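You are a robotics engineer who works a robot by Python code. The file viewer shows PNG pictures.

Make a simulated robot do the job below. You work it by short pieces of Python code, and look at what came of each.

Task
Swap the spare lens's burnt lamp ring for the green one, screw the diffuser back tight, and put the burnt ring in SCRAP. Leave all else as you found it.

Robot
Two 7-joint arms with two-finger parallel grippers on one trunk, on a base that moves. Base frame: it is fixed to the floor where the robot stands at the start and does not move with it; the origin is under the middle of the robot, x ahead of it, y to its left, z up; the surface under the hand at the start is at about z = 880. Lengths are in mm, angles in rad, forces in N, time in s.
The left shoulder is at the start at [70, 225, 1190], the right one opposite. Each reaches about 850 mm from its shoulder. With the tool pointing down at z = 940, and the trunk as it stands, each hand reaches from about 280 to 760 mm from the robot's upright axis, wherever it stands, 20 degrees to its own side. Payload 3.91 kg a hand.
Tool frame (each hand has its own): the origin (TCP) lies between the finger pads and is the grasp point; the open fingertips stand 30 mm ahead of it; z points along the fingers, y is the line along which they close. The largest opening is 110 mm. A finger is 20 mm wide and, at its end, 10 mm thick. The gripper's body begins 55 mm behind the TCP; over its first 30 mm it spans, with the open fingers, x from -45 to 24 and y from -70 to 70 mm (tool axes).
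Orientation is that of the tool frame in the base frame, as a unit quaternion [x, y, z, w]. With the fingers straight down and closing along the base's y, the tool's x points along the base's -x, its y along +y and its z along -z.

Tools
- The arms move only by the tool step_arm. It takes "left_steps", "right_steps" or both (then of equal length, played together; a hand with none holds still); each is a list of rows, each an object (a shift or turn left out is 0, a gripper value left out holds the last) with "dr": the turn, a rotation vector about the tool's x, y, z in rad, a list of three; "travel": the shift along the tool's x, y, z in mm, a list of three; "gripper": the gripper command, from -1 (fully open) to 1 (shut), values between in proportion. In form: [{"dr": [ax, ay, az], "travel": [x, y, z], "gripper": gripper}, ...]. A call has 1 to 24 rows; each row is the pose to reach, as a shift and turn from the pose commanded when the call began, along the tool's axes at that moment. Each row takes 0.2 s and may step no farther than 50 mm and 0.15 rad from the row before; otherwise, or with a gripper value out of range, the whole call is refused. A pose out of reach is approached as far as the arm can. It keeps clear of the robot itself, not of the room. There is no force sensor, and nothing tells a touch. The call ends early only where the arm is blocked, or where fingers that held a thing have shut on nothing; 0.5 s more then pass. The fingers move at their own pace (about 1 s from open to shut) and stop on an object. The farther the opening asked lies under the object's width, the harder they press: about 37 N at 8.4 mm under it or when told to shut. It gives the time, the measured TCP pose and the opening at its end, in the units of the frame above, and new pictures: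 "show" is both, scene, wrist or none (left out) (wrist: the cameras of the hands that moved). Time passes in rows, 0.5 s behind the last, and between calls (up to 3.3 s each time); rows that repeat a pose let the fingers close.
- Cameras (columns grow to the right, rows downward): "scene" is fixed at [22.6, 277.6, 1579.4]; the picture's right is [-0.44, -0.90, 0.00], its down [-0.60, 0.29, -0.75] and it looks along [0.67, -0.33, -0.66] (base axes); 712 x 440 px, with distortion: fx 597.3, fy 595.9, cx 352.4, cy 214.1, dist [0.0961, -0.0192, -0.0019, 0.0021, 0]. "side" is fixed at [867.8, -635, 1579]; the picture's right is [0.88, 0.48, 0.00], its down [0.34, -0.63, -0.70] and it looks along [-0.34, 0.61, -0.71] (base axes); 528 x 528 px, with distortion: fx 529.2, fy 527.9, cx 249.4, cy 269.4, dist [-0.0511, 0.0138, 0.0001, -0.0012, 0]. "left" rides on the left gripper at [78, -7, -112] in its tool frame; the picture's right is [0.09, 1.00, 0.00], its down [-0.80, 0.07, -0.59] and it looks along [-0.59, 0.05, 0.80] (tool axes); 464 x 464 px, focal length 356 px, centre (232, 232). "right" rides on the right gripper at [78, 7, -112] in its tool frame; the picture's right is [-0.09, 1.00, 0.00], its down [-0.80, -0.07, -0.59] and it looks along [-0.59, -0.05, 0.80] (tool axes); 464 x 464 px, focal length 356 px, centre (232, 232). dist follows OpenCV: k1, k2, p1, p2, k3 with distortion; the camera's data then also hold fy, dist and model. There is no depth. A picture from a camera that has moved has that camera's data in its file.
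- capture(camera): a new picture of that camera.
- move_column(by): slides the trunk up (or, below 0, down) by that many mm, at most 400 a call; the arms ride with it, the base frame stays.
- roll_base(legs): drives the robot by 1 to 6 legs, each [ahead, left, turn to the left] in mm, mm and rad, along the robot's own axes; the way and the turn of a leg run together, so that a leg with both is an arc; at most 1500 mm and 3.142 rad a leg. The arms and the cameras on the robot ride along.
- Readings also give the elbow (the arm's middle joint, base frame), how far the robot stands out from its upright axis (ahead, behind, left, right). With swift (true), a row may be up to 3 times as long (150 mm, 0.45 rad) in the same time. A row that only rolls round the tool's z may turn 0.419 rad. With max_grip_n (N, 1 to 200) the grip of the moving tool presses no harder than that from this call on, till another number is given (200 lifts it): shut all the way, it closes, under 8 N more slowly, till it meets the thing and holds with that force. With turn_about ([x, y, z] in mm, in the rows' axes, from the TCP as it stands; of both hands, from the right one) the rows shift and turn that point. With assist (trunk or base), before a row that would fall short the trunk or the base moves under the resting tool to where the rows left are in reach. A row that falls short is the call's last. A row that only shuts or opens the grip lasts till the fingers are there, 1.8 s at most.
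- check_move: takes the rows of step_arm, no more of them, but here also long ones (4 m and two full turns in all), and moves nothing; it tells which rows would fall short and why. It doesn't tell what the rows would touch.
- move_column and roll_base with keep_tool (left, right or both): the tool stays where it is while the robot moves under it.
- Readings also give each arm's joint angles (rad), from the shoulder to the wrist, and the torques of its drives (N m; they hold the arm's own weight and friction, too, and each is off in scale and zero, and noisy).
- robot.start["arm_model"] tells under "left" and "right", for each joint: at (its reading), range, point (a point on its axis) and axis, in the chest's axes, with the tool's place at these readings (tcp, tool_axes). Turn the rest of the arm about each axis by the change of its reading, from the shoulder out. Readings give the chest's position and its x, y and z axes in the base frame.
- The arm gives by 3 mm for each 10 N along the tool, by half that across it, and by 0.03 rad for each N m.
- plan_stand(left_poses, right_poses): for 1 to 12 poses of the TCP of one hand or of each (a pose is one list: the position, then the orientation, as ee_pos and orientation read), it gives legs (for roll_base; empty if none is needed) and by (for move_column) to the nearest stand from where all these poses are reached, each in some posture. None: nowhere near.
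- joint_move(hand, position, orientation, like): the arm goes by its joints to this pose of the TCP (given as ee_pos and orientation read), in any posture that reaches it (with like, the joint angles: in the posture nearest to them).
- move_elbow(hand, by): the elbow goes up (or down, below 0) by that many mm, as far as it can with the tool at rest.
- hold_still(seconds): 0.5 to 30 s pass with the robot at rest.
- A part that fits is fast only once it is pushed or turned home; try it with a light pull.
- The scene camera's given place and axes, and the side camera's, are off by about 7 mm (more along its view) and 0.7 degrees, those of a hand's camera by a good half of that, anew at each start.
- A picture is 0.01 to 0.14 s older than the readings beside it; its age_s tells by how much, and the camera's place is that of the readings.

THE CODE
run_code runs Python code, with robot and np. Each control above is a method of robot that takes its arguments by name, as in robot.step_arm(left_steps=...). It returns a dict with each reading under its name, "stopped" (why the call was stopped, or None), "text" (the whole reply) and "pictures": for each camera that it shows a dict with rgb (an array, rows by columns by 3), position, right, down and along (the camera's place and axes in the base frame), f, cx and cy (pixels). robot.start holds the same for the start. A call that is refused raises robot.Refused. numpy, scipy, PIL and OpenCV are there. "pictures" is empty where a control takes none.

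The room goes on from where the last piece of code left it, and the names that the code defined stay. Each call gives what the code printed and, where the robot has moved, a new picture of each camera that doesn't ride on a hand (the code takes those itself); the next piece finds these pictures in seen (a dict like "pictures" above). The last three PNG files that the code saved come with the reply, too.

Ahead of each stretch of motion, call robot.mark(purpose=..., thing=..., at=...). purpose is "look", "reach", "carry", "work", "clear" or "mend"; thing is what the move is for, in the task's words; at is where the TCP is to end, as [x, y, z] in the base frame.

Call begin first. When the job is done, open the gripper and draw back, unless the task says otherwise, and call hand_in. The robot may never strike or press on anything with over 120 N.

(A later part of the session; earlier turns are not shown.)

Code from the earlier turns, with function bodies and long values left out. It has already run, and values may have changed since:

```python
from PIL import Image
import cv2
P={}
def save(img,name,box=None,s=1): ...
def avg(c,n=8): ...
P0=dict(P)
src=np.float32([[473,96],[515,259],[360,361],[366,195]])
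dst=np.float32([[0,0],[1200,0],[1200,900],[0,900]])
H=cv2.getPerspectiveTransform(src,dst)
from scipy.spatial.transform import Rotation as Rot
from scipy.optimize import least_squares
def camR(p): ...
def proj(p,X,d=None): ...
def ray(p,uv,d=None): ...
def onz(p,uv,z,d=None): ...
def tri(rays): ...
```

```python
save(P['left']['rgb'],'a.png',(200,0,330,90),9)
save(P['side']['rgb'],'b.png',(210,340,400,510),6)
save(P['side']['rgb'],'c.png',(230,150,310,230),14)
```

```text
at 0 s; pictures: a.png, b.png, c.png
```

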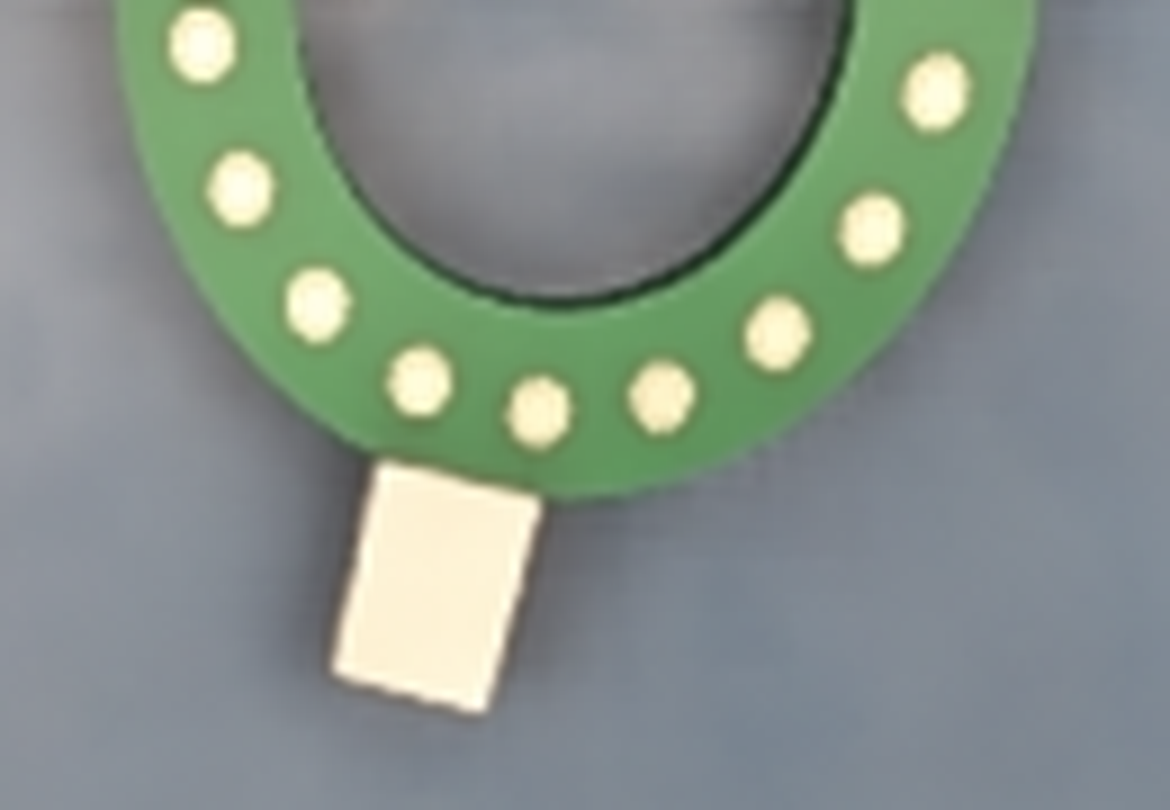

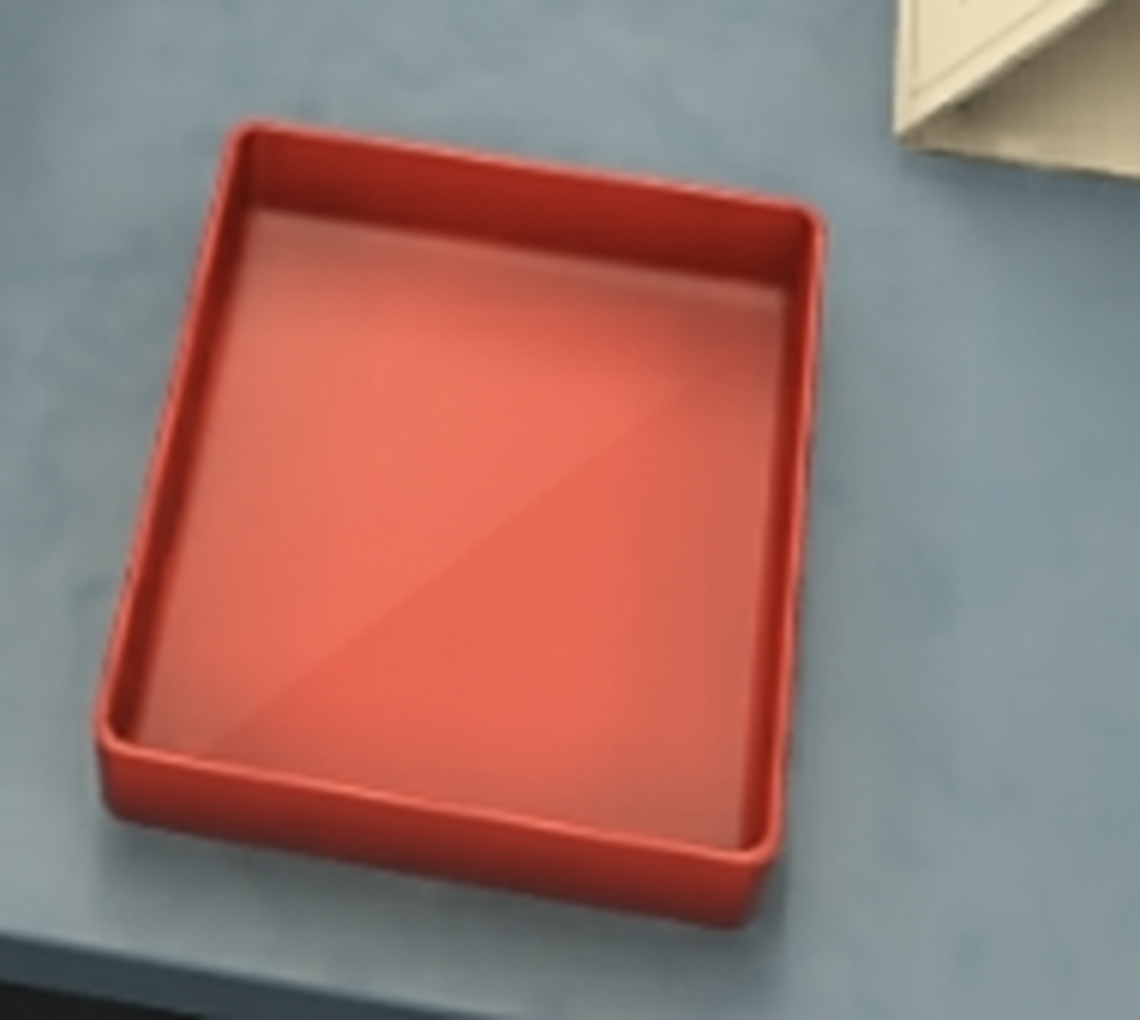

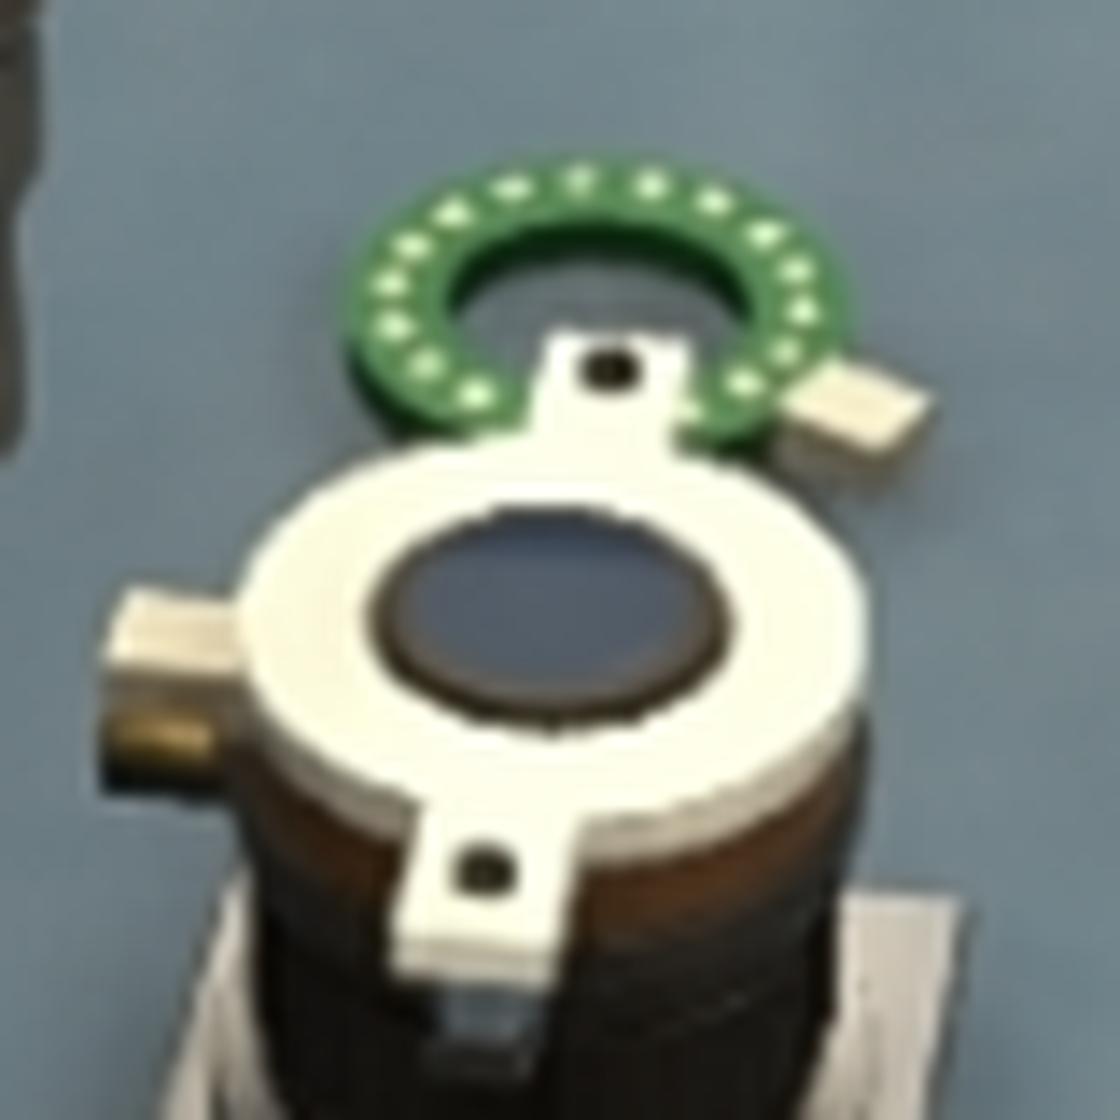

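```python
V={'sc0':('scene',P0['scene']),'si0':('side',P0['side']),'l0':('left',P0['left']),'r0':('right',P0['right'])}
OBS=[]
def add(view,box,s,w=1,**pts):
    for k,uv in pts.items(): OBS.append((view,k,np.array(box[:2],float)+np.array(uv,float)/s,w))
add('sc0',(260,255),8,sA=(265,498),sB=(762,139),lc=(523,312),eAk=(173,515),eAf=(250,585),eBk=(767,81),eBf=(850,143),pAk=(66,700),pAf=(478,1080),pBf=(1007,635),bA=(208,927),bB=(841,432),fAk=(118,935),fAf=(207,1016),fBk=(835,379),fBf=(924,443),tb1=(742,583),tb2=(811,528))
add('si0',(215,145),6,pBf=(123,631),pBk=(461,671),pAk=(503,416),bB=(283,680),h1=(642,906),h2=(631,1009),k1f=(590,851),k1k=(709,864),k2k=(691,1071),k2f=(561,1056),tip=(803,240),cardA=(903,343),fBf=(245,703),fBk=(318,712))
add('si0',(230,150),14,sA=(611,369),sB=(485,870),lc=(551,608),eAf=(547,328),eAk=(692,337),eBf=(392,934),eBk=(561,949),gt1=(938,400),gt2=(881,453),tb1=(125,590),tb2=(100,662))
add('l0',(0,0),7,sA=(467,727),eAf=(533,585),eAk=(622,793),pAf=(616,4),pAk=(971,886),bA=(901,461),fAf=(944,340),fAk=(1011,531))
add('l0',(255,175),9,tip=(204,92),neck=(418,735))
add('sc0',(45,260),8,tip=(882,750),neck=(518,450),cardA=(1022,462))
add('l0',(0,0),2,cardA=(479,446))
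add('l0',(200,0),9,gt1=(486,716),gt2=(331,673),gt3=(379,458),gt4=(543,499),led1=(539,412),led2=(420,381),led3=(317,304),led4=(241,189),led5=(202,45),led0=(661,397),ledm=(777,333))
add('sc0',(170,385),10,gt1=(331,177),gt2=(460,135),gt3=(484,273),gt4=(353,314),led1=(377,358),led2=(471,330),led3=(563,331),led4=(645,363),led5=(705,421),led0=(290,413),ledm=(224,489))
add('r0',(270,0),5,bB=(733,192),fBf=(669,156),fBk=(686,271),pBk=(826,425),h2=(289,910),k2f=(194,878),k2k=(233,992),cardB=(53,1196))
add('sc0',(320,130),6,h1=(171,660),h2=(272,592),k1k=(77,668),k1f=(169,728),k2f=(368,592),k2k=(275,533),cardB=(305,376),binAf=(848,465),binAk=(472,243),binBf=(1188,222))
add('si0',(210,340),6,cardB=(895,135),binAf=(238,125),binAk=(820,208),binBf=(103,742),binBk=(768,860))
add('r0',(0,0),2,w=0.5,binAk=(485,511),binBk=(280,577))
CAMS=['scene','side','left','right']
D={c:np.zeros(6) for c in CAMS}
def BA(extra=None,verbose=True):
    global X,D
    names=sorted({o[1] for o in OBS if sum(1 for q in OBS if q[1]==o[1])>1})
    X0={n:tri([ray(V[o[0]][1],o[2],D[V[o[0]][0]]) for o in OBS if o[1]==n])[0] for n in names}
    def un(x): return {c:x[6*i:6*i+6] for i,c in enumerate(CAMS)},{n:x[24+3*i:27+3*i] for i,n in enumerate(names)}
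    ob=[o for o in OBS if o[1] in names]
    def res(x):
        d,Xs=un(x); r=[]
        for v,n,uv,w in ob: r+=list((proj(V[v][1],Xs[n],d[V[v][0]])-uv)*w/0.35)
        for c in CAMS:
            k=1 if c in('scene','side') else 0.55
            r+=list(d[c]/(k*np.array([4,4,7,.007,.007,.007])))
        if extra: r+=list(extra(d,Xs))
        return np.array(r)
    s=least_squares(res,np.concatenate([D[c] for c in CAMS]+[X0[n] for n in names]),loss='soft_l1',f_scale=2,x_scale='jac')
    D,X=un(s.x)
    if verbose:
        for c in CAMS: print(c,D[c][:3],np.degrees(D[c][3:]))
        for n in names: print(n,X[n],[(o[0],round(float(np.linalg.norm(proj(V[o[0]][1],X[n],D[V[o[0]][0]])-o[2])),1)) for o in ob if o[1]==n])
def flat(d,Xs):
    r=[]
    for g in [['pAf','pAk','pBf','pBk'],['fAf','fAk','fBf','fBk'],['eAf','eAk','eBf','eBk'],['sA','sB'],['bA','bB'],['h1','h2','k1f','k1k','k2f','k2k'],['cardA','cardB'],['gt1','gt2','gt3','gt4'],['led0','led1','led2','led3','led4','led5','ledm']]:
        z=np.array([Xs[n][2] for n in g]); r+=list((z-z.mean())/0.3)
    return r
BA(flat)
```

```text
scene [ 3.2  -2.52  0.46] [0.53 0.05 0.29]
side [-1.84  1.23 -6.8 ] [ 0.3  -0.33  0.22]
left [-0.14 -0.77 -1.83] [ 0.14 -0.3  -0.02]
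right [2.54 0.25 3.57] [-0.11  0.22  0.01]
bA [491.08 147.66 884.8 ] [('sc0', 0.3), ('l0', 0.2)]
bB [539.98   1.61 884.73] [('sc0', 0.1), ('si0', 0.1), ('r0', 0.0)]
binAf [ 642.75 -235.08  917.18] [('sc0', 0.3), ('si0', 0.3)]
binAk [ 781.12 -190.31  918.68] [('sc0', 0.1), ('si0', 0.1), ('r0', 0.8)]
binBf [ 694.35 -391.9   917.17] [('sc0', 0.3), ('si0', 0.2)]
binBk [ 831.87 -346.63  915.62] [('si0', 0.2), ('r0', 0.9)]
cardA [653.36 262.68 882.59] [('si0', 0.5), ('sc0', 0.2), ('l0', 0.1)]
cardB [ 785.49 -135.39  882.67] [('r0', 0.2), ('sc0', 0.0), ('si0', 0.3)]
eAf [484.33 135.66 978.  ] [('sc0', 0.1), ('si0', 0.3), ('l0', 0.0)]
eAk [503.52 141.3  978.11] [('sc0', 0.5), ('si0', 0.4), ('l0', 0.3)]
eBf [527.4    7.42 977.95] [('sc0', 0.1), ('si0', 0.2)]
eBk [547.44  13.98 977.99] [('sc0', 0.3), ('si0', 0.3)]
fAf [477.01 153.58 882.16] [('sc0', 0.2), ('l0', 0.1)]
fAk [498.78 160.83 882.15] [('sc0', 0.3), ('l0', 0.2)]
fBf [532.78 -11.56 882.22] [('sc0', 0.3), ('si0', 0.2), ('r0', 0.1)]
fBk [554.44  -3.84 882.12] [('sc0', 0.3), ('si0', 0.3), ('r0', 0.1)]
gt1 [491.75 260.13 889.45] [('si0', 0.1), ('l0', 0.2), ('sc0', 0.2)]
gt2 [489.33 244.12 889.48] [('si0', 0.2), ('l0', 0.3), ('sc0', 0.5)]
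gt3 [469.65 246.92 889.46] [('l0', 0.1), ('sc0', 0.2)]
gt4 [471.79 263.01 889.42] [('l0', 0.1), ('sc0', 0.2)]
h1 [679.94 -38.69 890.96] [('si0', 0.3), ('sc0', 0.3)]
h2 [692.8 -76.9 891. ] [('si0', 0.3), ('r0', 0.1), ('sc0', 0.3)]
k1f [656.93 -26.25 890.89] [('si0', 0.2), ('sc0', 0.2)]
k1k [690.03 -13.91 890.81] [('si0', 0.2), ('sc0', 0.2)]
k2f [ 681.69 -101.36  890.86] [('si0', 0.2), ('r0', 0.2), ('sc0', 0.2)]
k2k [715.95 -89.55 890.86] [('si0', 0.0), ('r0', 0.1), ('sc0', 0.1)]
lc [515.34  74.81 980.25] [('sc0', 0.0), ('si0', 0.1)]
led0 [462.24 273.15 889.14] [('l0', 0.2), ('sc0', 0.2)]
led1 [464.5  261.76 889.17] [('l0', 0.1), ('sc0', 0.1)]
led2 [462.86 250.26 889.18] [('l0', 0.1), ('sc0', 0.1)]
led3 [457.36 240.02 889.2 ] [('l0', 0.1), ('sc0', 0.2)]
led4 [448.71 232.24 889.18] [('l0', 0.0), ('sc0', 0.0)]
led5 [437.92 227.93 889.17] [('l0', 0.0), ('sc0', 0.0)]
ledm [456.04 283.04 889.16] [('l0', 0.1), ('sc0', 0.1)]
neck [693.04 343.67 888.32] [('l0', 0.3), ('sc0', 0.4)]
pAf [444.37 118.97 885.  ] [('sc0', 0.6), ('l0', 0.3)]
pAk [545.88 152.93 885.13] [('sc0', 0.3), ('si0', 0.1), ('l0', 0.2)]
pBf [484.64  -3.4  885.13] [('sc0', 0.1), ('si0', 0.2)]
pBk [587.4   31.42 885.03] [('si0', 0.2), ('r0', 0.1)]
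sA [497.74 127.78 980.16] [('sc0', 0.1), ('si0', 0.0), ('l0', 0.0)]
sB [533.14  21.69 980.14] [('sc0', 0.0), ('si0', 0.0)]
tb1 [456.22  63.37 969.87] [('sc0', 0.0), ('si0', 0.0)]
tb2 [461.22  48.33 969.68] [('sc0', 0.1), ('si0', 0.2)]
tip [599.21 299.22 884.16] [('si0', 0.4), ('l0', 0.3), ('sc0', 0.2)]
at 0 s; pictures: none, as the robot has not moved
```

```python
def vr(view,uv): return ray(V[view][1],uv,D[V[view][0]])
def vz(view,uv,z): return onz(V[view][1],uv,z,D[V[view][0]])
def vp(view,Xw): return proj(V[view][1],Xw,D[V[view][0]])
print('card top B',tri([vr('sc0',(120+571/3,20+38/3)),vr('si0',(515,259))]))
print('card back B',vz('si0',(483,380),880))
ang=np.radians(18.4); U=np.array([np.cos(ang),np.sin(ang),0]); N=np.array([-np.sin(ang),np.cos(ang),0])
for z in (885,890,895):
  print(z,'butt',vz('sc0',(45+170/8,260+150/8),z),'neck',vz('sc0',(45+518/8,260+450/8),z),vz('l0',(255+418/9,175+735/9),z),'shaft side',vz('si0',(215+995/6,145+238/6),z))
print('table',vz('si0',(90,472),880),vz('si0',(235,122),880),vz('sc0',(616,226),880),vz('sc0',(400,437),880),vz('sc0',(352,92),880),vz('si0',(440,132),880))
def overlay(view,lines,name,box,s,pts=()):
    im=Image.fromarray(V[view][1]['rgb'].astype(np.uint8)).crop(box); im=im.resize((int(im.width*s),int(im.height*s)),Image.LANCZOS); a=np.array(im)
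    for L in lines:
        q=(np.atleast_2d(vp(view,L))-box[:2])*s-0.5
        cv2.polylines(a,[np.round(q*16).astype(np.int32)],False,(0,255,255),1,cv2.LINE_AA,4)
    for p_ in pts:
        q=(vp(view,p_)-box[:2])*s-0.5
        cv2.drawMarker(a,tuple(int(round(t)) for t in q),(255,0,255),cv2.MARKER_CROSS,12,1)
    if name: Image.fromarray(a).save(name)
    return a
def boxl(p,R,x,y,z):
    c=lambda i,j,k:p+R@np.array([x[i],y[j],z[k]])
    return [np.array([c(0,0,k),c(0,1,k),c(1,1,k),c(1,0,k),c(0,0,k)]) for k in(0,1)]+[np.array([c(i,j,0),c(i,j,1)]) for i in(0,1) for j in(0,1)]
S=robot.start
L=[]
for h in('left','right'):
    p=np.array(S[h+'_ee_pos']);R=Rot.from_quat(S[h+'_orientation']).as_matrix()
    L+=boxl(p,R,(-45,24),(-70,70),(-85,-55))+boxl(p,R,(-10,10),(55,65),(0,30))+boxl(p,R,(-10,10),(-65,-55),(0,30))
overlay('sc0',L,'a.png',(60,120,300,340),5)
overlay('si0',L,'b.png',(110,0,350,250),4.5)
overlay('l0',L[6:18],'c.png',(0,0,464,464),2.5)
print(S['left_ee_pos'],S['left_orientation'])
```

```text
card top B (array([ 931.1 ,  -90.36, 1142.  ]), [0.7440169743468171, 0.7440169743470789])
card back B [968.3  -72.86 880.  ]
885 butt [802.65 390.7  885.  ] neck [695.51 343.77 885.  ] [696.25 344.98 885.  ] shaft side [662.31 333.95 885.  ]
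890 butt [797.05 389.86 890.  ] neck [690.67 343.27 890.  ] [692.15 343.38 890.  ] shaft side [663.79 326.97 890.  ]
895 butt [791.45 389.02 895.  ] neck [685.84 342.77 895.  ] [688.04 341.78 895.  ] shaft side [665.27 319.99 895.  ]
table [ 526.26 -478.56  880.  ] [238.13 424.82 880.  ] [ 520.21 -469.7   880.  ] [343.14  54.07 880.  ] [1139.24 -269.46  880.  ] [721.18 630.78 880.  ]
[494.2, 245.0, 1115.7] [0.0, 1.0, 0.001, 0.0]
at 0 s; pictures: a.png, b.png, c.png
```

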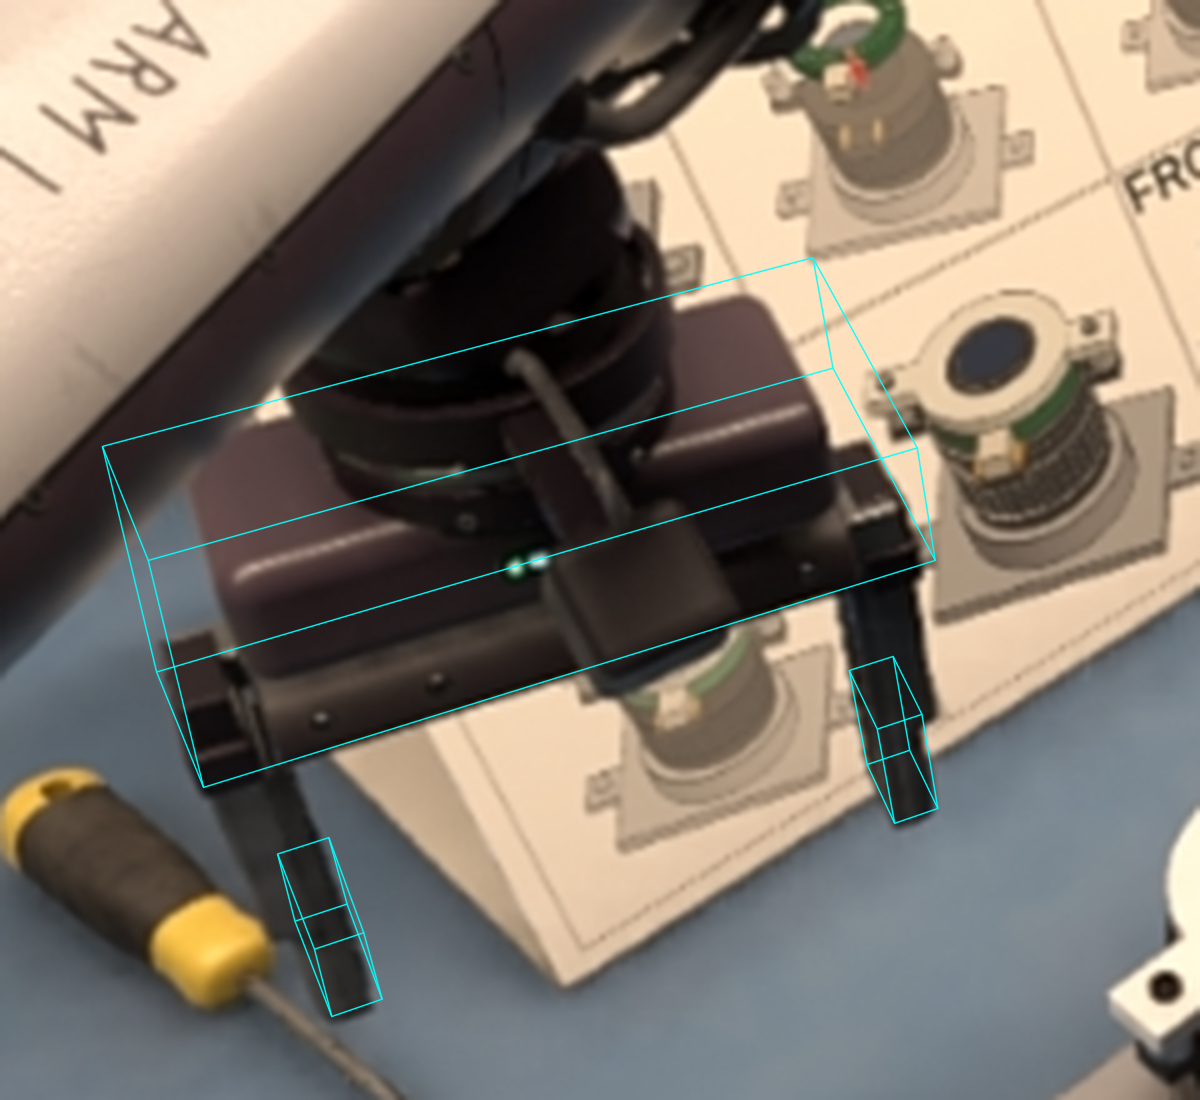

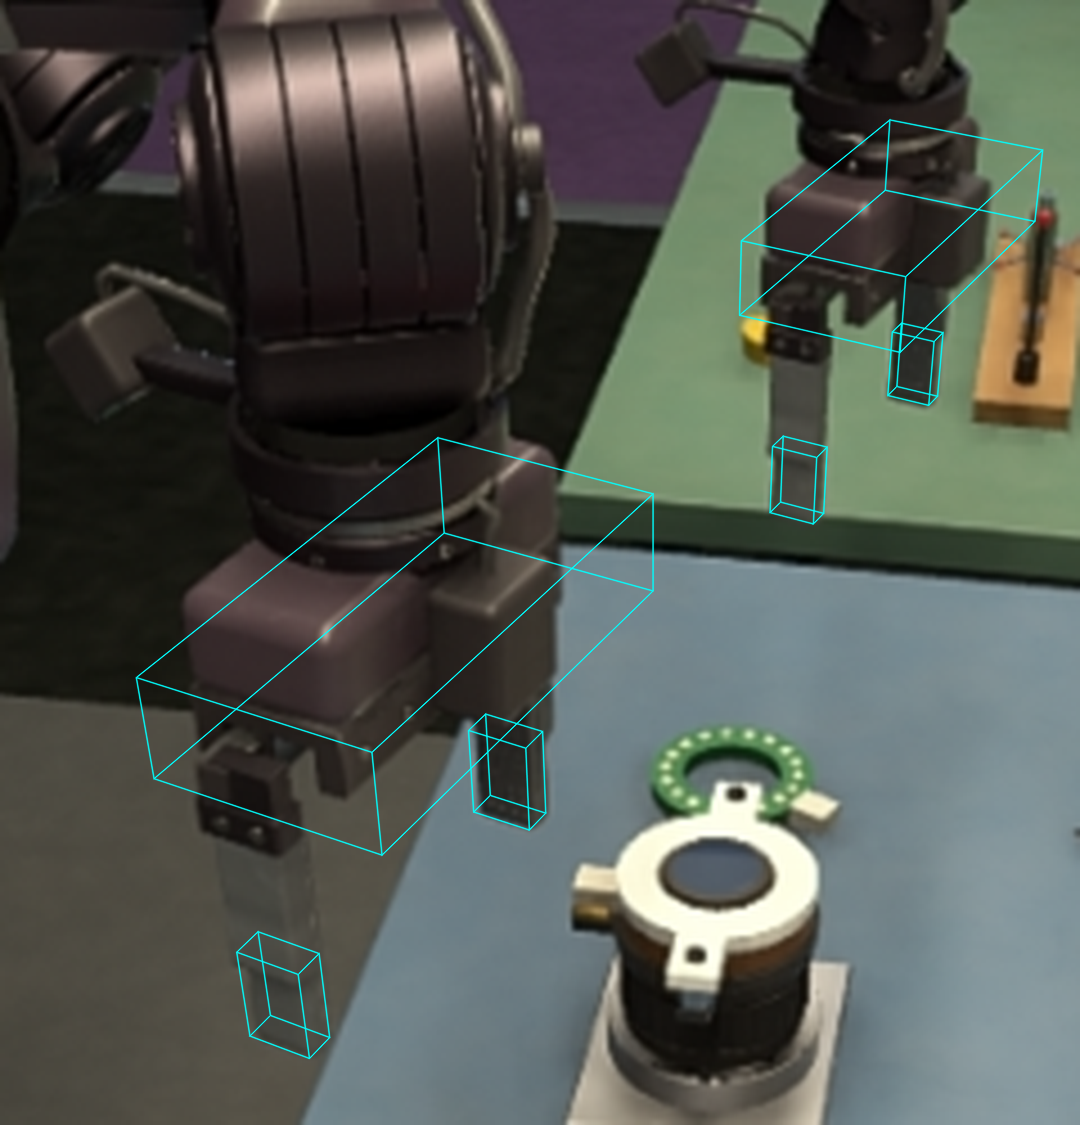

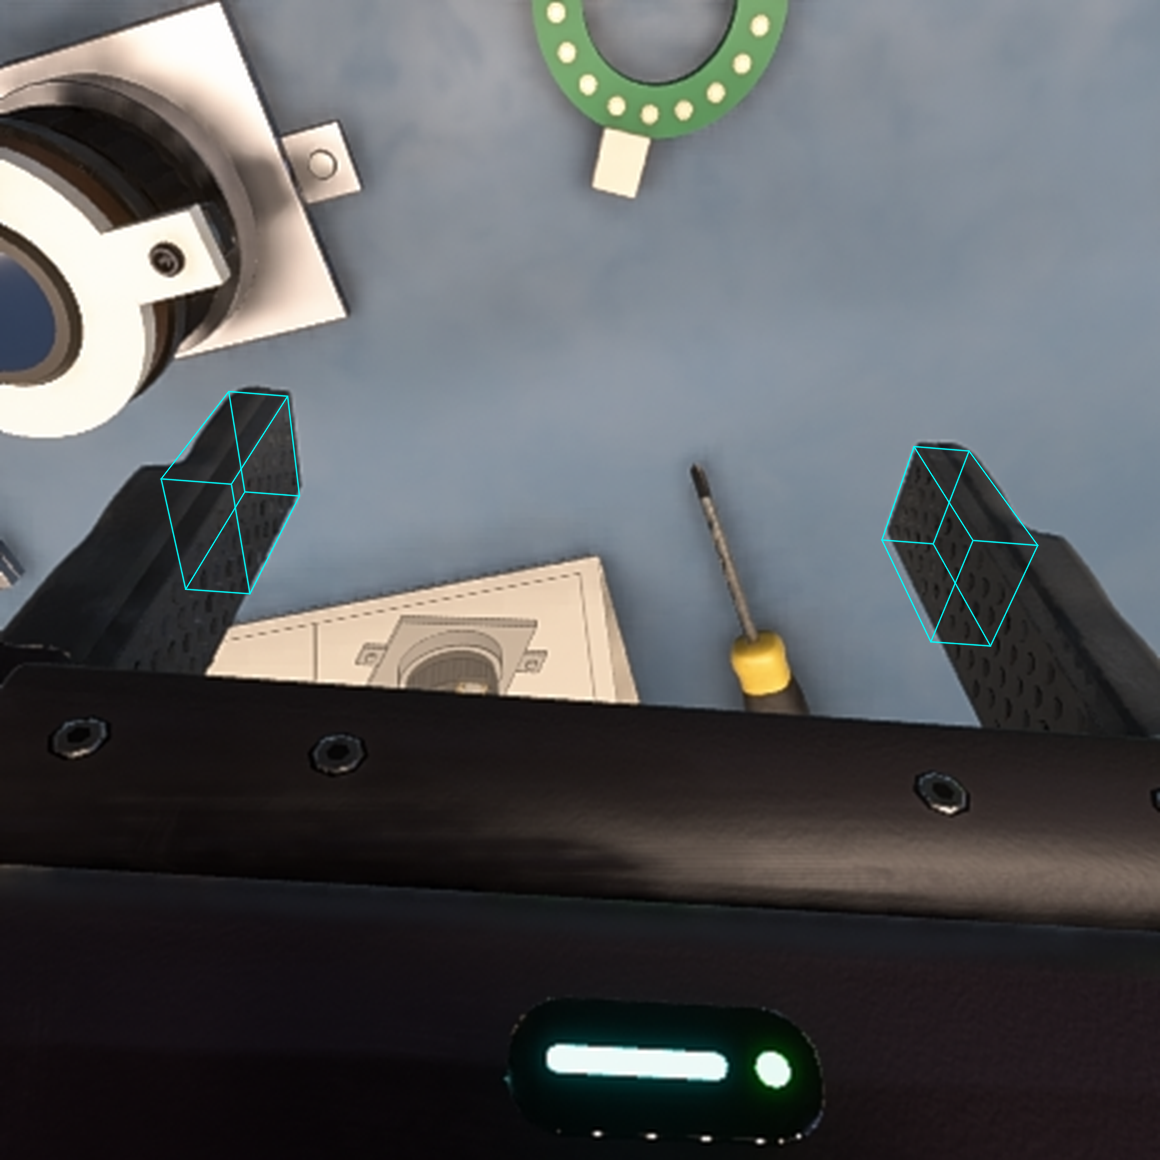

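```python
AM=robot.start['arm_model']
def fk(h,q,full=False):
    m=AM[h]; R=np.eye(3); t=np.zeros(3); pts=[]; axs=[]
    for i in range(7):
        a=np.array(m['axis'][i]); a=a/np.linalg.norm(a); p=np.array(m['point'][i])
        pts.append(R@p+t); axs.append(R@a)
        Ri=Rot.from_rotvec(a*(q[i]-m['at'][i])).as_matrix()
        t=t+R@(p-Ri@p); R=R@Ri
    P_=R@np.array(m['tcp'])+t; Rt=R@np.array(m['tool_axes']).T
    return (P_,Rt,np.array(pts),np.array(axs)) if full else (P_,Rt)
def Rz(a): return Rot.from_euler('z',a,degrees=True).as_matrix()
def Ry(a): return Rot.from_euler('y',a,degrees=True).as_matrix()
def Rx(a): return Rot.from_euler('x',a,degrees=True).as_matrix()
DOWN=np.diag([-1.,1,-1])
def ori(yaw,pitch=0): return Rz(yaw)@Ry(-pitch)@DOWN   # pitch>0: fingers point forward
def ik(h,p,R,chest,q0=None,head=0):
    m=AM[h]; lo,hi=np.array(m['range']).T
    q=np.array(m['at'] if q0 is None else q0,float)
    pc=Rz(-head)@(np.array(p,float)-chest); Rc=Rz(-head)@R
    mid=(lo+hi)/2; hw=(hi-lo)/2
    for it in range(150):
        P_,Rt,pts,axs=fk(h,q,True)
        e=np.r_[(pc-P_)/300,Rot.from_matrix(Rc@Rt.T).as_rotvec()]
        J=np.vstack([np.cross(axs,P_-pts).T/300,axs.T])
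        Ji=J.T@np.linalg.inv(J@J.T+1e-3*np.eye(6))
        g=-((q-mid)/hw)**7*0.15*(it<120)
        dq=Ji@e+(np.eye(7)-Ji@J)@g
        dq*=min(1,0.25/max(1e-9,np.abs(dq).max())); q=np.clip(q+dq,lo,hi)
    return q,np.linalg.norm(e[:3])*300,np.degrees(np.linalg.norm(e[3:])),(Rz(head)@pts.T).T+chest
for base in [(0,0),(70,-60),(80,-120)]:
  for zc in (1190,1300):
    ch=np.array([base[0]+8,base[1],zc-4.]); print('base',base,zc)
    for nm,h,p,R in [('drv','left',(720,356,912),ori(25)),('drv15','left',(715,354,912),ori(25,15)),('hoL','left',(520,-100,1120),ori(-45,90)),('hoR','right',(530,-110,1165),ori(45)),('sA','right',(498,128,1155),ori(0)),('sB','right',(533,22,1155),ori(0)),('h2','right',(693,-77,1070),ori(0)),('lens','left',(515,75,995),ori(-20)),('green','left',(430,260,912),ori(0)),('h2L','left',(693,-77,925),ori(0)),('bin','left',(715,-275,940),ori(-35,20))]:
        q,ep,er,pts=ik(h,p,R,ch); print('  ',nm,q,round(ep,1),round(er,1),pts[3].round())
```

```text
base (0, 0) 1190
   drv [ 1.57  0.18 -2.57  0.15 -0.32  1.39  3.  ] 127.7 30.1 [ 370.  268. 1171.]
   drv15 [ 1.59  0.28 -2.01  0.31 -1.21  0.28  2.15] 0.0 0.0 [ 367.  289. 1185.]
   hoL [ 1.31  0.64 -1.58  2.08  0.23 -0.63  1.25] 0.0 0.0 [ 318.  387. 1123.]
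   hoR [ 2.5   0.16 -2.33  1.36 -1.3   1.    1.75] 0.0 0.0 [ 261. -258. 1419.]
   sA [ 2.45 -0.4  -2.31  0.93 -1.1   1.29  2.95] 18.9 2.5 [ 255.  -95. 1386.]
   sB [ 2.39 -0.18 -2.25  1.05 -1.34  1.09  2.63] 0.0 0.0 [ 281. -156. 1391.]
   h2 [ 2.04 -0.24 -2.57  0.57 -0.6   1.44  2.86] 135.7 21.4 [ 337. -143. 1304.]
   lens [ 2.07  0.3  -2.06  1.56 -1.25  0.49  2.44] 0.0 0.0 [ 332.  296. 1320.]
   green [ 1.93  1.   -2.06  1.99 -1.33  0.11  2.53] 0.0 0.0 [ 242.  467. 1242.]
   h2L [ 1.57 -0.4  -2.57  0.08 -0.21  1.33  3.  ] 98.3 37.6 [ 348.  104. 1188.]
   bin [ 1.66 -0.35 -2.57  0.28 -0.02  0.88  3.  ] 147.8 32.9 [ 344.   97. 1164.]
base (0, 0) 1300
   drv [ 1.35  0.15 -2.57  0.03 -0.18  1.23  3.  ] 118.6 30.0 [ 362.  287. 1245.]
   drv15 [ 1.39  0.18 -2.49  0.23 -0.81  0.63  2.54] 0.0 0.0 [ 363.  266. 1229.]
   hoL [ 0.98  0.59 -1.6   1.94  0.47 -0.43  0.93] 0.0 0.0 [ 290.  374. 1152.]
   hoR [ 2.25  0.31 -2.17  1.51 -1.26  0.66  1.9 ] 0.0 0.0 [ 306. -301. 1471.]
   sA [ 2.09 -0.34 -1.99  0.96 -1.38  0.74  2.84] 0.0 0.0 [ 317. -108. 1428.]
   sB [ 2.11 -0.04 -2.03  1.2  -1.34  0.67  2.76] 0.0 0.0 [ 334. -197. 1443.]
   h2 [ 1.8  -0.25 -2.57  0.46 -0.75  1.25  2.73] 104.3 17.2 [ 357. -141. 1346.]
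   lens [ 1.76  0.32 -1.98  1.49 -1.24  0.21  2.39] 0.0 0.0 [ 359.  302. 1345.]
   green [ 1.45  0.98 -1.83  1.84 -1.24 -0.15  2.41] 0.0 0.0 [ 253.  464. 1271.]
   h2L [ 1.38 -0.4  -2.57  0.03 -0.17  1.17  3.  ] 101.6 36.2 [ 351.  116. 1258.]
   bin [ 1.4  -0.4  -2.57  0.08 -0.04  0.81  2.98] 134.6 34.2 [ 350.  112. 1266.]
base (70, -60) 1190
   drv [ 1.65  0.33 -2.57  0.37 -1.19  0.93  2.19] 3.8 0.7 [ 431.  251. 1194.]
   drv15 [ 1.63  0.77 -1.77  0.97 -1.25 -0.03  2.22] 0.0 0.0 [ 371.  360. 1196.]
   hoL [ 1.22  0.9  -1.58  2.39  0.32 -0.65  1.12] 0.0 0.0 [ 332.  388. 1118.]
   hoR [ 2.57  0.19 -2.13  1.6  -1.26  0.96  2.06] 0.0 0.0 [ 312. -327. 1431.]
   sA [ 2.5  -0.4  -2.09  0.95 -1.24  1.22  3.  ] 51.0 5.8 [ 312. -152. 1397.]
   sB [ 2.42 -0.18 -2.    1.21 -1.37  0.99  2.87] 0.0 0.0 [ 341. -214. 1401.]
   h2 [ 2.08 -0.28 -2.54  0.69 -1.22  1.15  2.5 ] 0.0 0.0 [ 399. -191. 1312.]
   lens [ 2.16  0.58 -2.06  1.94 -1.27  0.41  2.52] 0.0 0.0 [ 363.  315. 1325.]
   green [ 1.95  1.35 -2.03  2.2  -1.46  0.02  2.4 ] 0.0 0.0 [ 222.  454. 1209.]
   h2L [ 1.73 -0.33 -2.38  0.5  -1.23  0.82  2.49] 0.0 0.0 [ 420.   53. 1217.]
   bin [ 1.69 -0.4  -2.57  0.36 -0.56  0.84  2.63] 125.9 15.9 [ 415.   37. 1204.]
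base (70, -60) 1300
   drv [ 1.41  0.29 -2.57  0.25 -0.83  0.99  2.47] 30.3 6.0 [ 427.  240. 1234.]
   drv15 [ 1.28  0.71 -1.47  0.79 -1.12 -0.21  2.04] 0.0 0.0 [ 375.  344. 1231.]
   hoL [ 0.82  0.84 -1.59  2.23  0.56 -0.39  0.75] 0.0 0.0 [ 301.  374. 1150.]
   hoR [ 2.29  0.29 -2.05  1.75 -1.21  0.64  2.19] 0.0 0.0 [ 368. -354. 1484.]
   sA [ 2.09 -0.4  -1.83  1.   -1.43  0.66  3.  ] 19.7 2.4 [ 378. -151. 1427.]
   sB [ 2.11 -0.09 -1.86  1.35 -1.36  0.6   2.99] 0.0 0.0 [ 401. -240. 1444.]
   h2 [ 1.81 -0.2  -2.22  0.64 -1.33  0.7   2.41] 0.0 0.0 [ 428. -211. 1356.]
   lens [ 1.8   0.6  -1.99  1.88 -1.24  0.1   2.47] 0.0 0.0 [ 395.  320. 1349.]
   green [ 1.32  1.31 -1.73  2.04 -1.24 -0.23  2.27] 0.0 0.0 [ 237.  449. 1270.]
   h2L [ 1.48 -0.39 -2.57  0.36 -0.97  0.85  2.65] 10.7 1.9 [ 413.   40. 1256.]
   bin [ 1.34 -0.4  -2.57  0.06 -0.17  0.88  2.99] 70.3 34.2 [ 410.   37. 1241.]
base (80, -120) 1190
   drv [ 1.65  0.39 -2.57  0.35 -1.03  1.09  2.24] 63.6 11.5 [ 435.  209. 1194.]
   drv15 [ 1.62  0.84 -1.77  0.88 -1.24  0.    2.07] 0.0 0.0 [ 368.  314. 1194.]
   hoL [ 1.19  1.18 -1.56  2.5   0.29 -0.48  1.17] 0.0 0.0 [ 275.  375. 1138.]
   hoR [ 2.54  0.06 -2.07  1.52 -1.23  1.    2.16] 0.0 0.0 [ 329. -345. 1430.]
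   sA [ 2.51 -0.4  -2.16  0.78 -1.17  1.33  3.  ] 138.5 13.8 [ 321. -213. 1398.]
   sB [ 2.43 -0.4  -2.06  0.99 -1.37  1.11  2.87] 0.0 0.0 [ 334. -212. 1386.]
   h2 [ 2.1  -0.4  -2.57  0.67 -0.99  1.27  2.77] 20.8 3.5 [ 395. -218. 1311.]
   lens [ 2.22  0.77 -2.12  2.02 -1.31  0.38  2.39] 0.0 0.0 [ 341.  300. 1316.]
   green [ 1.72  1.54 -1.76  2.13 -1.47 -0.01  2.16] 18.8 4.1 [ 183.  404. 1188.]
   h2L [ 1.75 -0.03 -2.06  0.81 -1.33  0.48  2.43] 0.0 0.0 [ 449.   77. 1233.]
   bin [ 1.69 -0.4  -2.06  0.5  -1.05  0.39  2.06] 15.0 1.3 [ 421.  -29. 1210.]
base (80, -120) 1300
   drv [ 1.37  0.37 -2.57  0.19 -0.61  1.13  2.59] 65.6 14.4 [ 428.  203. 1226.]
   drv15 [ 1.29  0.75 -1.51  0.69 -1.09 -0.12  1.92] 0.0 0.0 [ 377.  295. 1235.]
   hoL [ 0.79  1.08 -1.57  2.33  0.54 -0.25  0.81] 0.0 0.0 [ 266.  359. 1184.]
   hoR [ 2.27  0.13 -1.99  1.66 -1.2   0.67  2.29] 0.0 0.0 [ 387. -367. 1484.]
   sA [ 2.15 -0.4  -1.95  0.81 -1.35  0.84  3.  ] 124.0 12.5 [ 381. -211. 1440.]
   sB [ 2.1  -0.29 -1.86  1.14 -1.39  0.64  2.99] 0.0 0.0 [ 399. -241. 1434.]
   h2 [ 1.82 -0.39 -2.43  0.54 -1.21  0.93  2.58] 0.0 0.0 [ 421. -219. 1349.]
   lens [ 1.82  0.8  -2.02  1.95 -1.26  0.07  2.35] 0.0 0.0 [ 370.  307. 1345.]
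   green [ 1.21  1.46 -1.62  1.99 -1.21 -0.2   2.07] 0.0 0.0 [ 202.  400. 1277.]
   h2L [ 1.46 -0.1  -1.9   0.54 -1.31  0.22  2.25] 0.0 0.0 [ 447.   57. 1257.]
   bin [ 1.5  -0.4  -2.41  0.43 -0.75  0.48  2.27] 60.6 5.0 [ 422.  -25. 1262.]
at 0 s; pictures: none, as the robot has not moved
```

```python
from scipy.optimize import minimize
import time
_A={h:np.array([np.array(a)/np.linalg.norm(a) for a in AM[h]['axis']]) for h in AM}
_K={h:[np.array([[0,-a[2],a[1]],[a[2],0,-a[0]],[-a[1],a[0],0]]) for a in _A[h]] for h in AM}
_P={h:np.array(AM[h]['point']) for h in AM}
def fk(h,q,full=False):
    m=AM[h]; R=np.eye(3); t=np.zeros(3); pts=[]; axs=[]
    for i in range(7):
        p=_P[h][i]; K=_K[h][i]; th=q[i]-m['at'][i]
        pts.append(R@p+t); axs.append(R@_A[h][i])
        Ri=np.eye(3)+np.sin(th)*K+(1-np.cos(th))*K@K
        t=t+R@(p-Ri@p); R=R@Ri
    P_=R@np.array(m['tcp'])+t; Rt=R@np.array(m['tool_axes']).T
    return (P_,Rt,np.array(pts),np.array(axs)) if full else (P_,Rt)
def margin(h,p,R,chest,head=0):
    m=AM[h]; lo,hi=np.array(m['range']).T; lo=lo.copy(); lo[3]=0.25
    pc=Rz(-head)@(np.array(p,float)-chest); Rc=Rz(-head)@R
    def eq(x):
        P_,Rt=fk(h,np.r_[x[:6],0]); return np.r_[(P_-pc)/300,Rc[:,0]@Rt[:,2],Rc[:,1]@Rt[:,2]]
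    s=minimize(lambda x:-x[6],np.r_[1.7,0.3,-1.9,1.3,-1.1,0.2,0],jac=lambda x:np.r_[np.zeros(6),-1],method='SLSQP',constraints=[{'type':'eq','fun':eq},{'type':'ineq','fun':lambda x:np.r_[x[:6]-lo[:6]-x[6],hi[:6]-x[:6]-x[6]]}],options={'maxiter':30,'ftol':1e-4})
    return (s.x[6] if np.abs(eq(s.x)).max()<0.01 else -1),s.x[:6]
T=[('drv15','left',(715,354,912),ori(25,15)),('sA','right',(498,128,1150),ori(0)),('sB','right',(533,22,1150),ori(0)),('h1','right',(680,-39,1065),ori(0)),('h2','right',(693,-77,1065),ori(0)),('lens','left',(515,75,995),ori(-20)),('green','left',(430,260,912),ori(0)),('h2L','left',(693,-77,925),ori(0)),('bin','left',(715,-275,940),ori(-35,25))]
print([t[0] for t in T]); t0=time.time()
for b in [(70,0,0),(70,20,10),(70,20,18),(85,-40,0),(85,-40,10),(60,40,0),(90,-40,-10),(70,0,-30),(70,0,-40)]:
  for zc in (1220,1290):
    print(b,zc,np.array([margin(h,p,R,np.array([b[0]+8,b[1],zc-4.]),b[2])[0] for n,h,p,R in T]))
print(time.time()-t0)
```

```text
['drv15', 'sA', 'sB', 'h1', 'h2', 'lens', 'green', 'h2L', 'bin']
(70, 0, 0) 1220 [ 0.41  0.16  0.42  0.23  0.21  0.41  0.26 -0.22 -1.  ]
(70, 0, 0) 1290 [ 0.49  0.19  0.44  0.29  0.28  0.41  0.35 -0.42 -1.  ]
(70, 20, 10) 1220 [ 0.42  0.42  0.36  0.25  0.22  0.46  0.35 -1.   -1.  ]
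(70, 20, 10) 1290 [ 0.47  0.44  0.39  0.3   0.28  0.45  0.39 -1.   -1.  ]
(70, 20, 18) 1220 [ 0.27  0.41  0.3   0.21  0.18  0.32  0.39 -1.   -1.  ]
(70, 20, 18) 1290 [ 0.09  0.44  0.33  0.27  0.25  0.31  0.41 -1.   -1.  ]
(85, -40, 0) 1220 [ 0.42  0.04  0.34  0.23  0.24  0.38  0.19  0.08 -0.28]
(85, -40, 0) 1290 [ 0.51  0.07  0.36  0.27  0.29  0.39  0.33  0.03 -1.  ]
(85, -40, 10) 1220 [ 0.43  0.26  0.41  0.28  0.25  0.43  0.3  -0.3  -1.  ]
(85, -40, 10) 1290 [ 0.5   0.28  0.43  0.32  0.3   0.43  0.37 -0.57 -1.  ]
(60, 40, 0) 1220 [ 0.41  0.28  0.39  0.22  0.19  0.43  0.3  -1.   -1.  ]
(60, 40, 0) 1290 [ 0.48  0.3   0.41  0.28  0.26  0.43  0.37 -1.   -1.  ]
(90, -40, -10) 1220 [ 0.38 -0.13  0.13 -0.05 -0.    0.31 -1.    0.34  0.16]
(90, -40, -10) 1290 [ 0.5  -0.16  0.16 -0.05  0.01  0.34 -3.43  0.37  0.15]
(70, 0, -30) 1220 [ 0.63 -0.36 -0.19 -1.   -1.    0.11  0.01  0.33  0.52]
(70, 0, -30) 1290 [ 0.71 -0.42 -0.22 -1.   -1.    0.2   0.16  0.38  0.57]
(70, 0, -40) 1220 [  0.58  -0.51  -0.35  -1.    -1.   -11.21  -0.     0.29   0.5 ]
(70, 0, -40) 1290 [ 0.71 -0.57 -0.4  -1.   -1.   -5.38  0.1   0.37  0.57]
4.3937458992004395
at 0 s; pictures: none, as the robot has not moved
```

```python
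def show(r):
    print('t',r.get('clock'),'stopped',r['stopped'])
    for h in('left','right'):
        if h+'_ee_pos' in r: print(h,r[h+'_ee_pos'],r[h+'_orientation'],'open',r[h+'_opening'],'q',r[h+'_joint angles'],'tau',r[h+'_joint torques'])
    print(r.get('robot x, y, heading'),r.get('chest position'))
robot.mark(purpose='reach',thing='screwdriver',at=[514,347,1206])
r=robot.roll_base(legs=[[70,12,0.175]]); show(r)
r=robot.move_column(by=90); show(r); last=r
print(r['text'])
def snap(tag,cams=('scene','side','left','right'),n=6):
    for c in cams:
        V[{'scene':'sc','side':'si','left':'l','right':'r'}[c]+str(tag)]=(c,avg(c,n))
    ST[str(tag)]=last
ST={'0':robot.start}
snap(1)
def img(v): return V[v][1]['rgb']
save(img('l1'),'a.png',s=2.5); save(img('r1'),'b.png',s=2.5)
```

```text
t 1.7 stopped None
left [512.8, 345.7, 1114.9] [-0.087, 0.996, -0.001, -0.001] open 110.0 q [2.473, 0.648, -2.251, 1.665, -1.464, 0.668, 2.379] tau [15.08, -3.09, 7.24, -3.94, -0.18, -0.08, 0.02]
right [636.4, -71.4, 1176.4] [-0.087, 0.996, 0.0, -0.001] open 109.8 q [2.496, 0.281, -2.37, 1.299, -1.464, 0.948, 2.265] tau [13.86, -0.28, 5.07, -5.05, -0.16, 0.05, 0.05]
[74.1, 17.7, 0.178] [74.2, 19.8, 1190.6]
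t 3.4 stopped None
left [513.6, 345.7, 1203.9] [-0.087, 0.996, 0.0, -0.002] open 110.0 q [2.468, 0.646, -2.251, 1.662, -1.463, 0.667, 2.379] tau [15.26, -3.7, 6.96, -4.35, -0.21, 0.1, -0.06]
right [638.0, -71.5, 1267.7] [-0.087, 0.996, 0.001, -0.001] open 109.8 q [2.492, 0.281, -2.368, 1.295, -1.464, 0.946, 2.264] tau [14.45, -1.44, 5.09, -4.44, -0.17, 0.21, -0.06]
[73.9, 17.6, 0.178] [73.9, 18.9, 1279.6]
clock: 3.4
left_ee_pos: [513.6, 345.7, 1203.9]
left_orientation: [-0.087, 0.996, 0.0, -0.002]
left_opening: 110.0
left_joint angles: [2.468, 0.646, -2.251, 1.662, -1.463, 0.667, 2.379]
left_joint torques: [15.26, -3.7, 6.96, -4.35, -0.21, 0.1, -0.06]
left_elbow: [231.1, 445.5, 1466.0]
right_ee_pos: [638.0, -71.5, 1267.7]
right_orientation: [-0.087, 0.996, 0.001, -0.001]
right_opening: 109.8
right_joint angles: [2.492, 0.281, -2.368, 1.295, -1.464, 0.946, 2.264]
right_joint torques: [14.45, -1.44, 5.09, -4.44, -0.17, 0.21, -0.06]
right_elbow: [374.1, -224.8, 1502.9]
trunk travel left (down, up): [-775.0, 165.0]
robot x, y, heading: [73.9, 17.6, 0.178]
stands out: [597.0, 265.0, 475.0, 374.0]
chest position: [73.9, 18.9, 1279.6]
chest axes: [[0.9846, 0.1746, -0.0046], [-0.1746, 0.9846, -0.0005], [0.0045, 0.0013, 1.0]]
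at 3 s; pictures: scene, side, a.png, b.png
```

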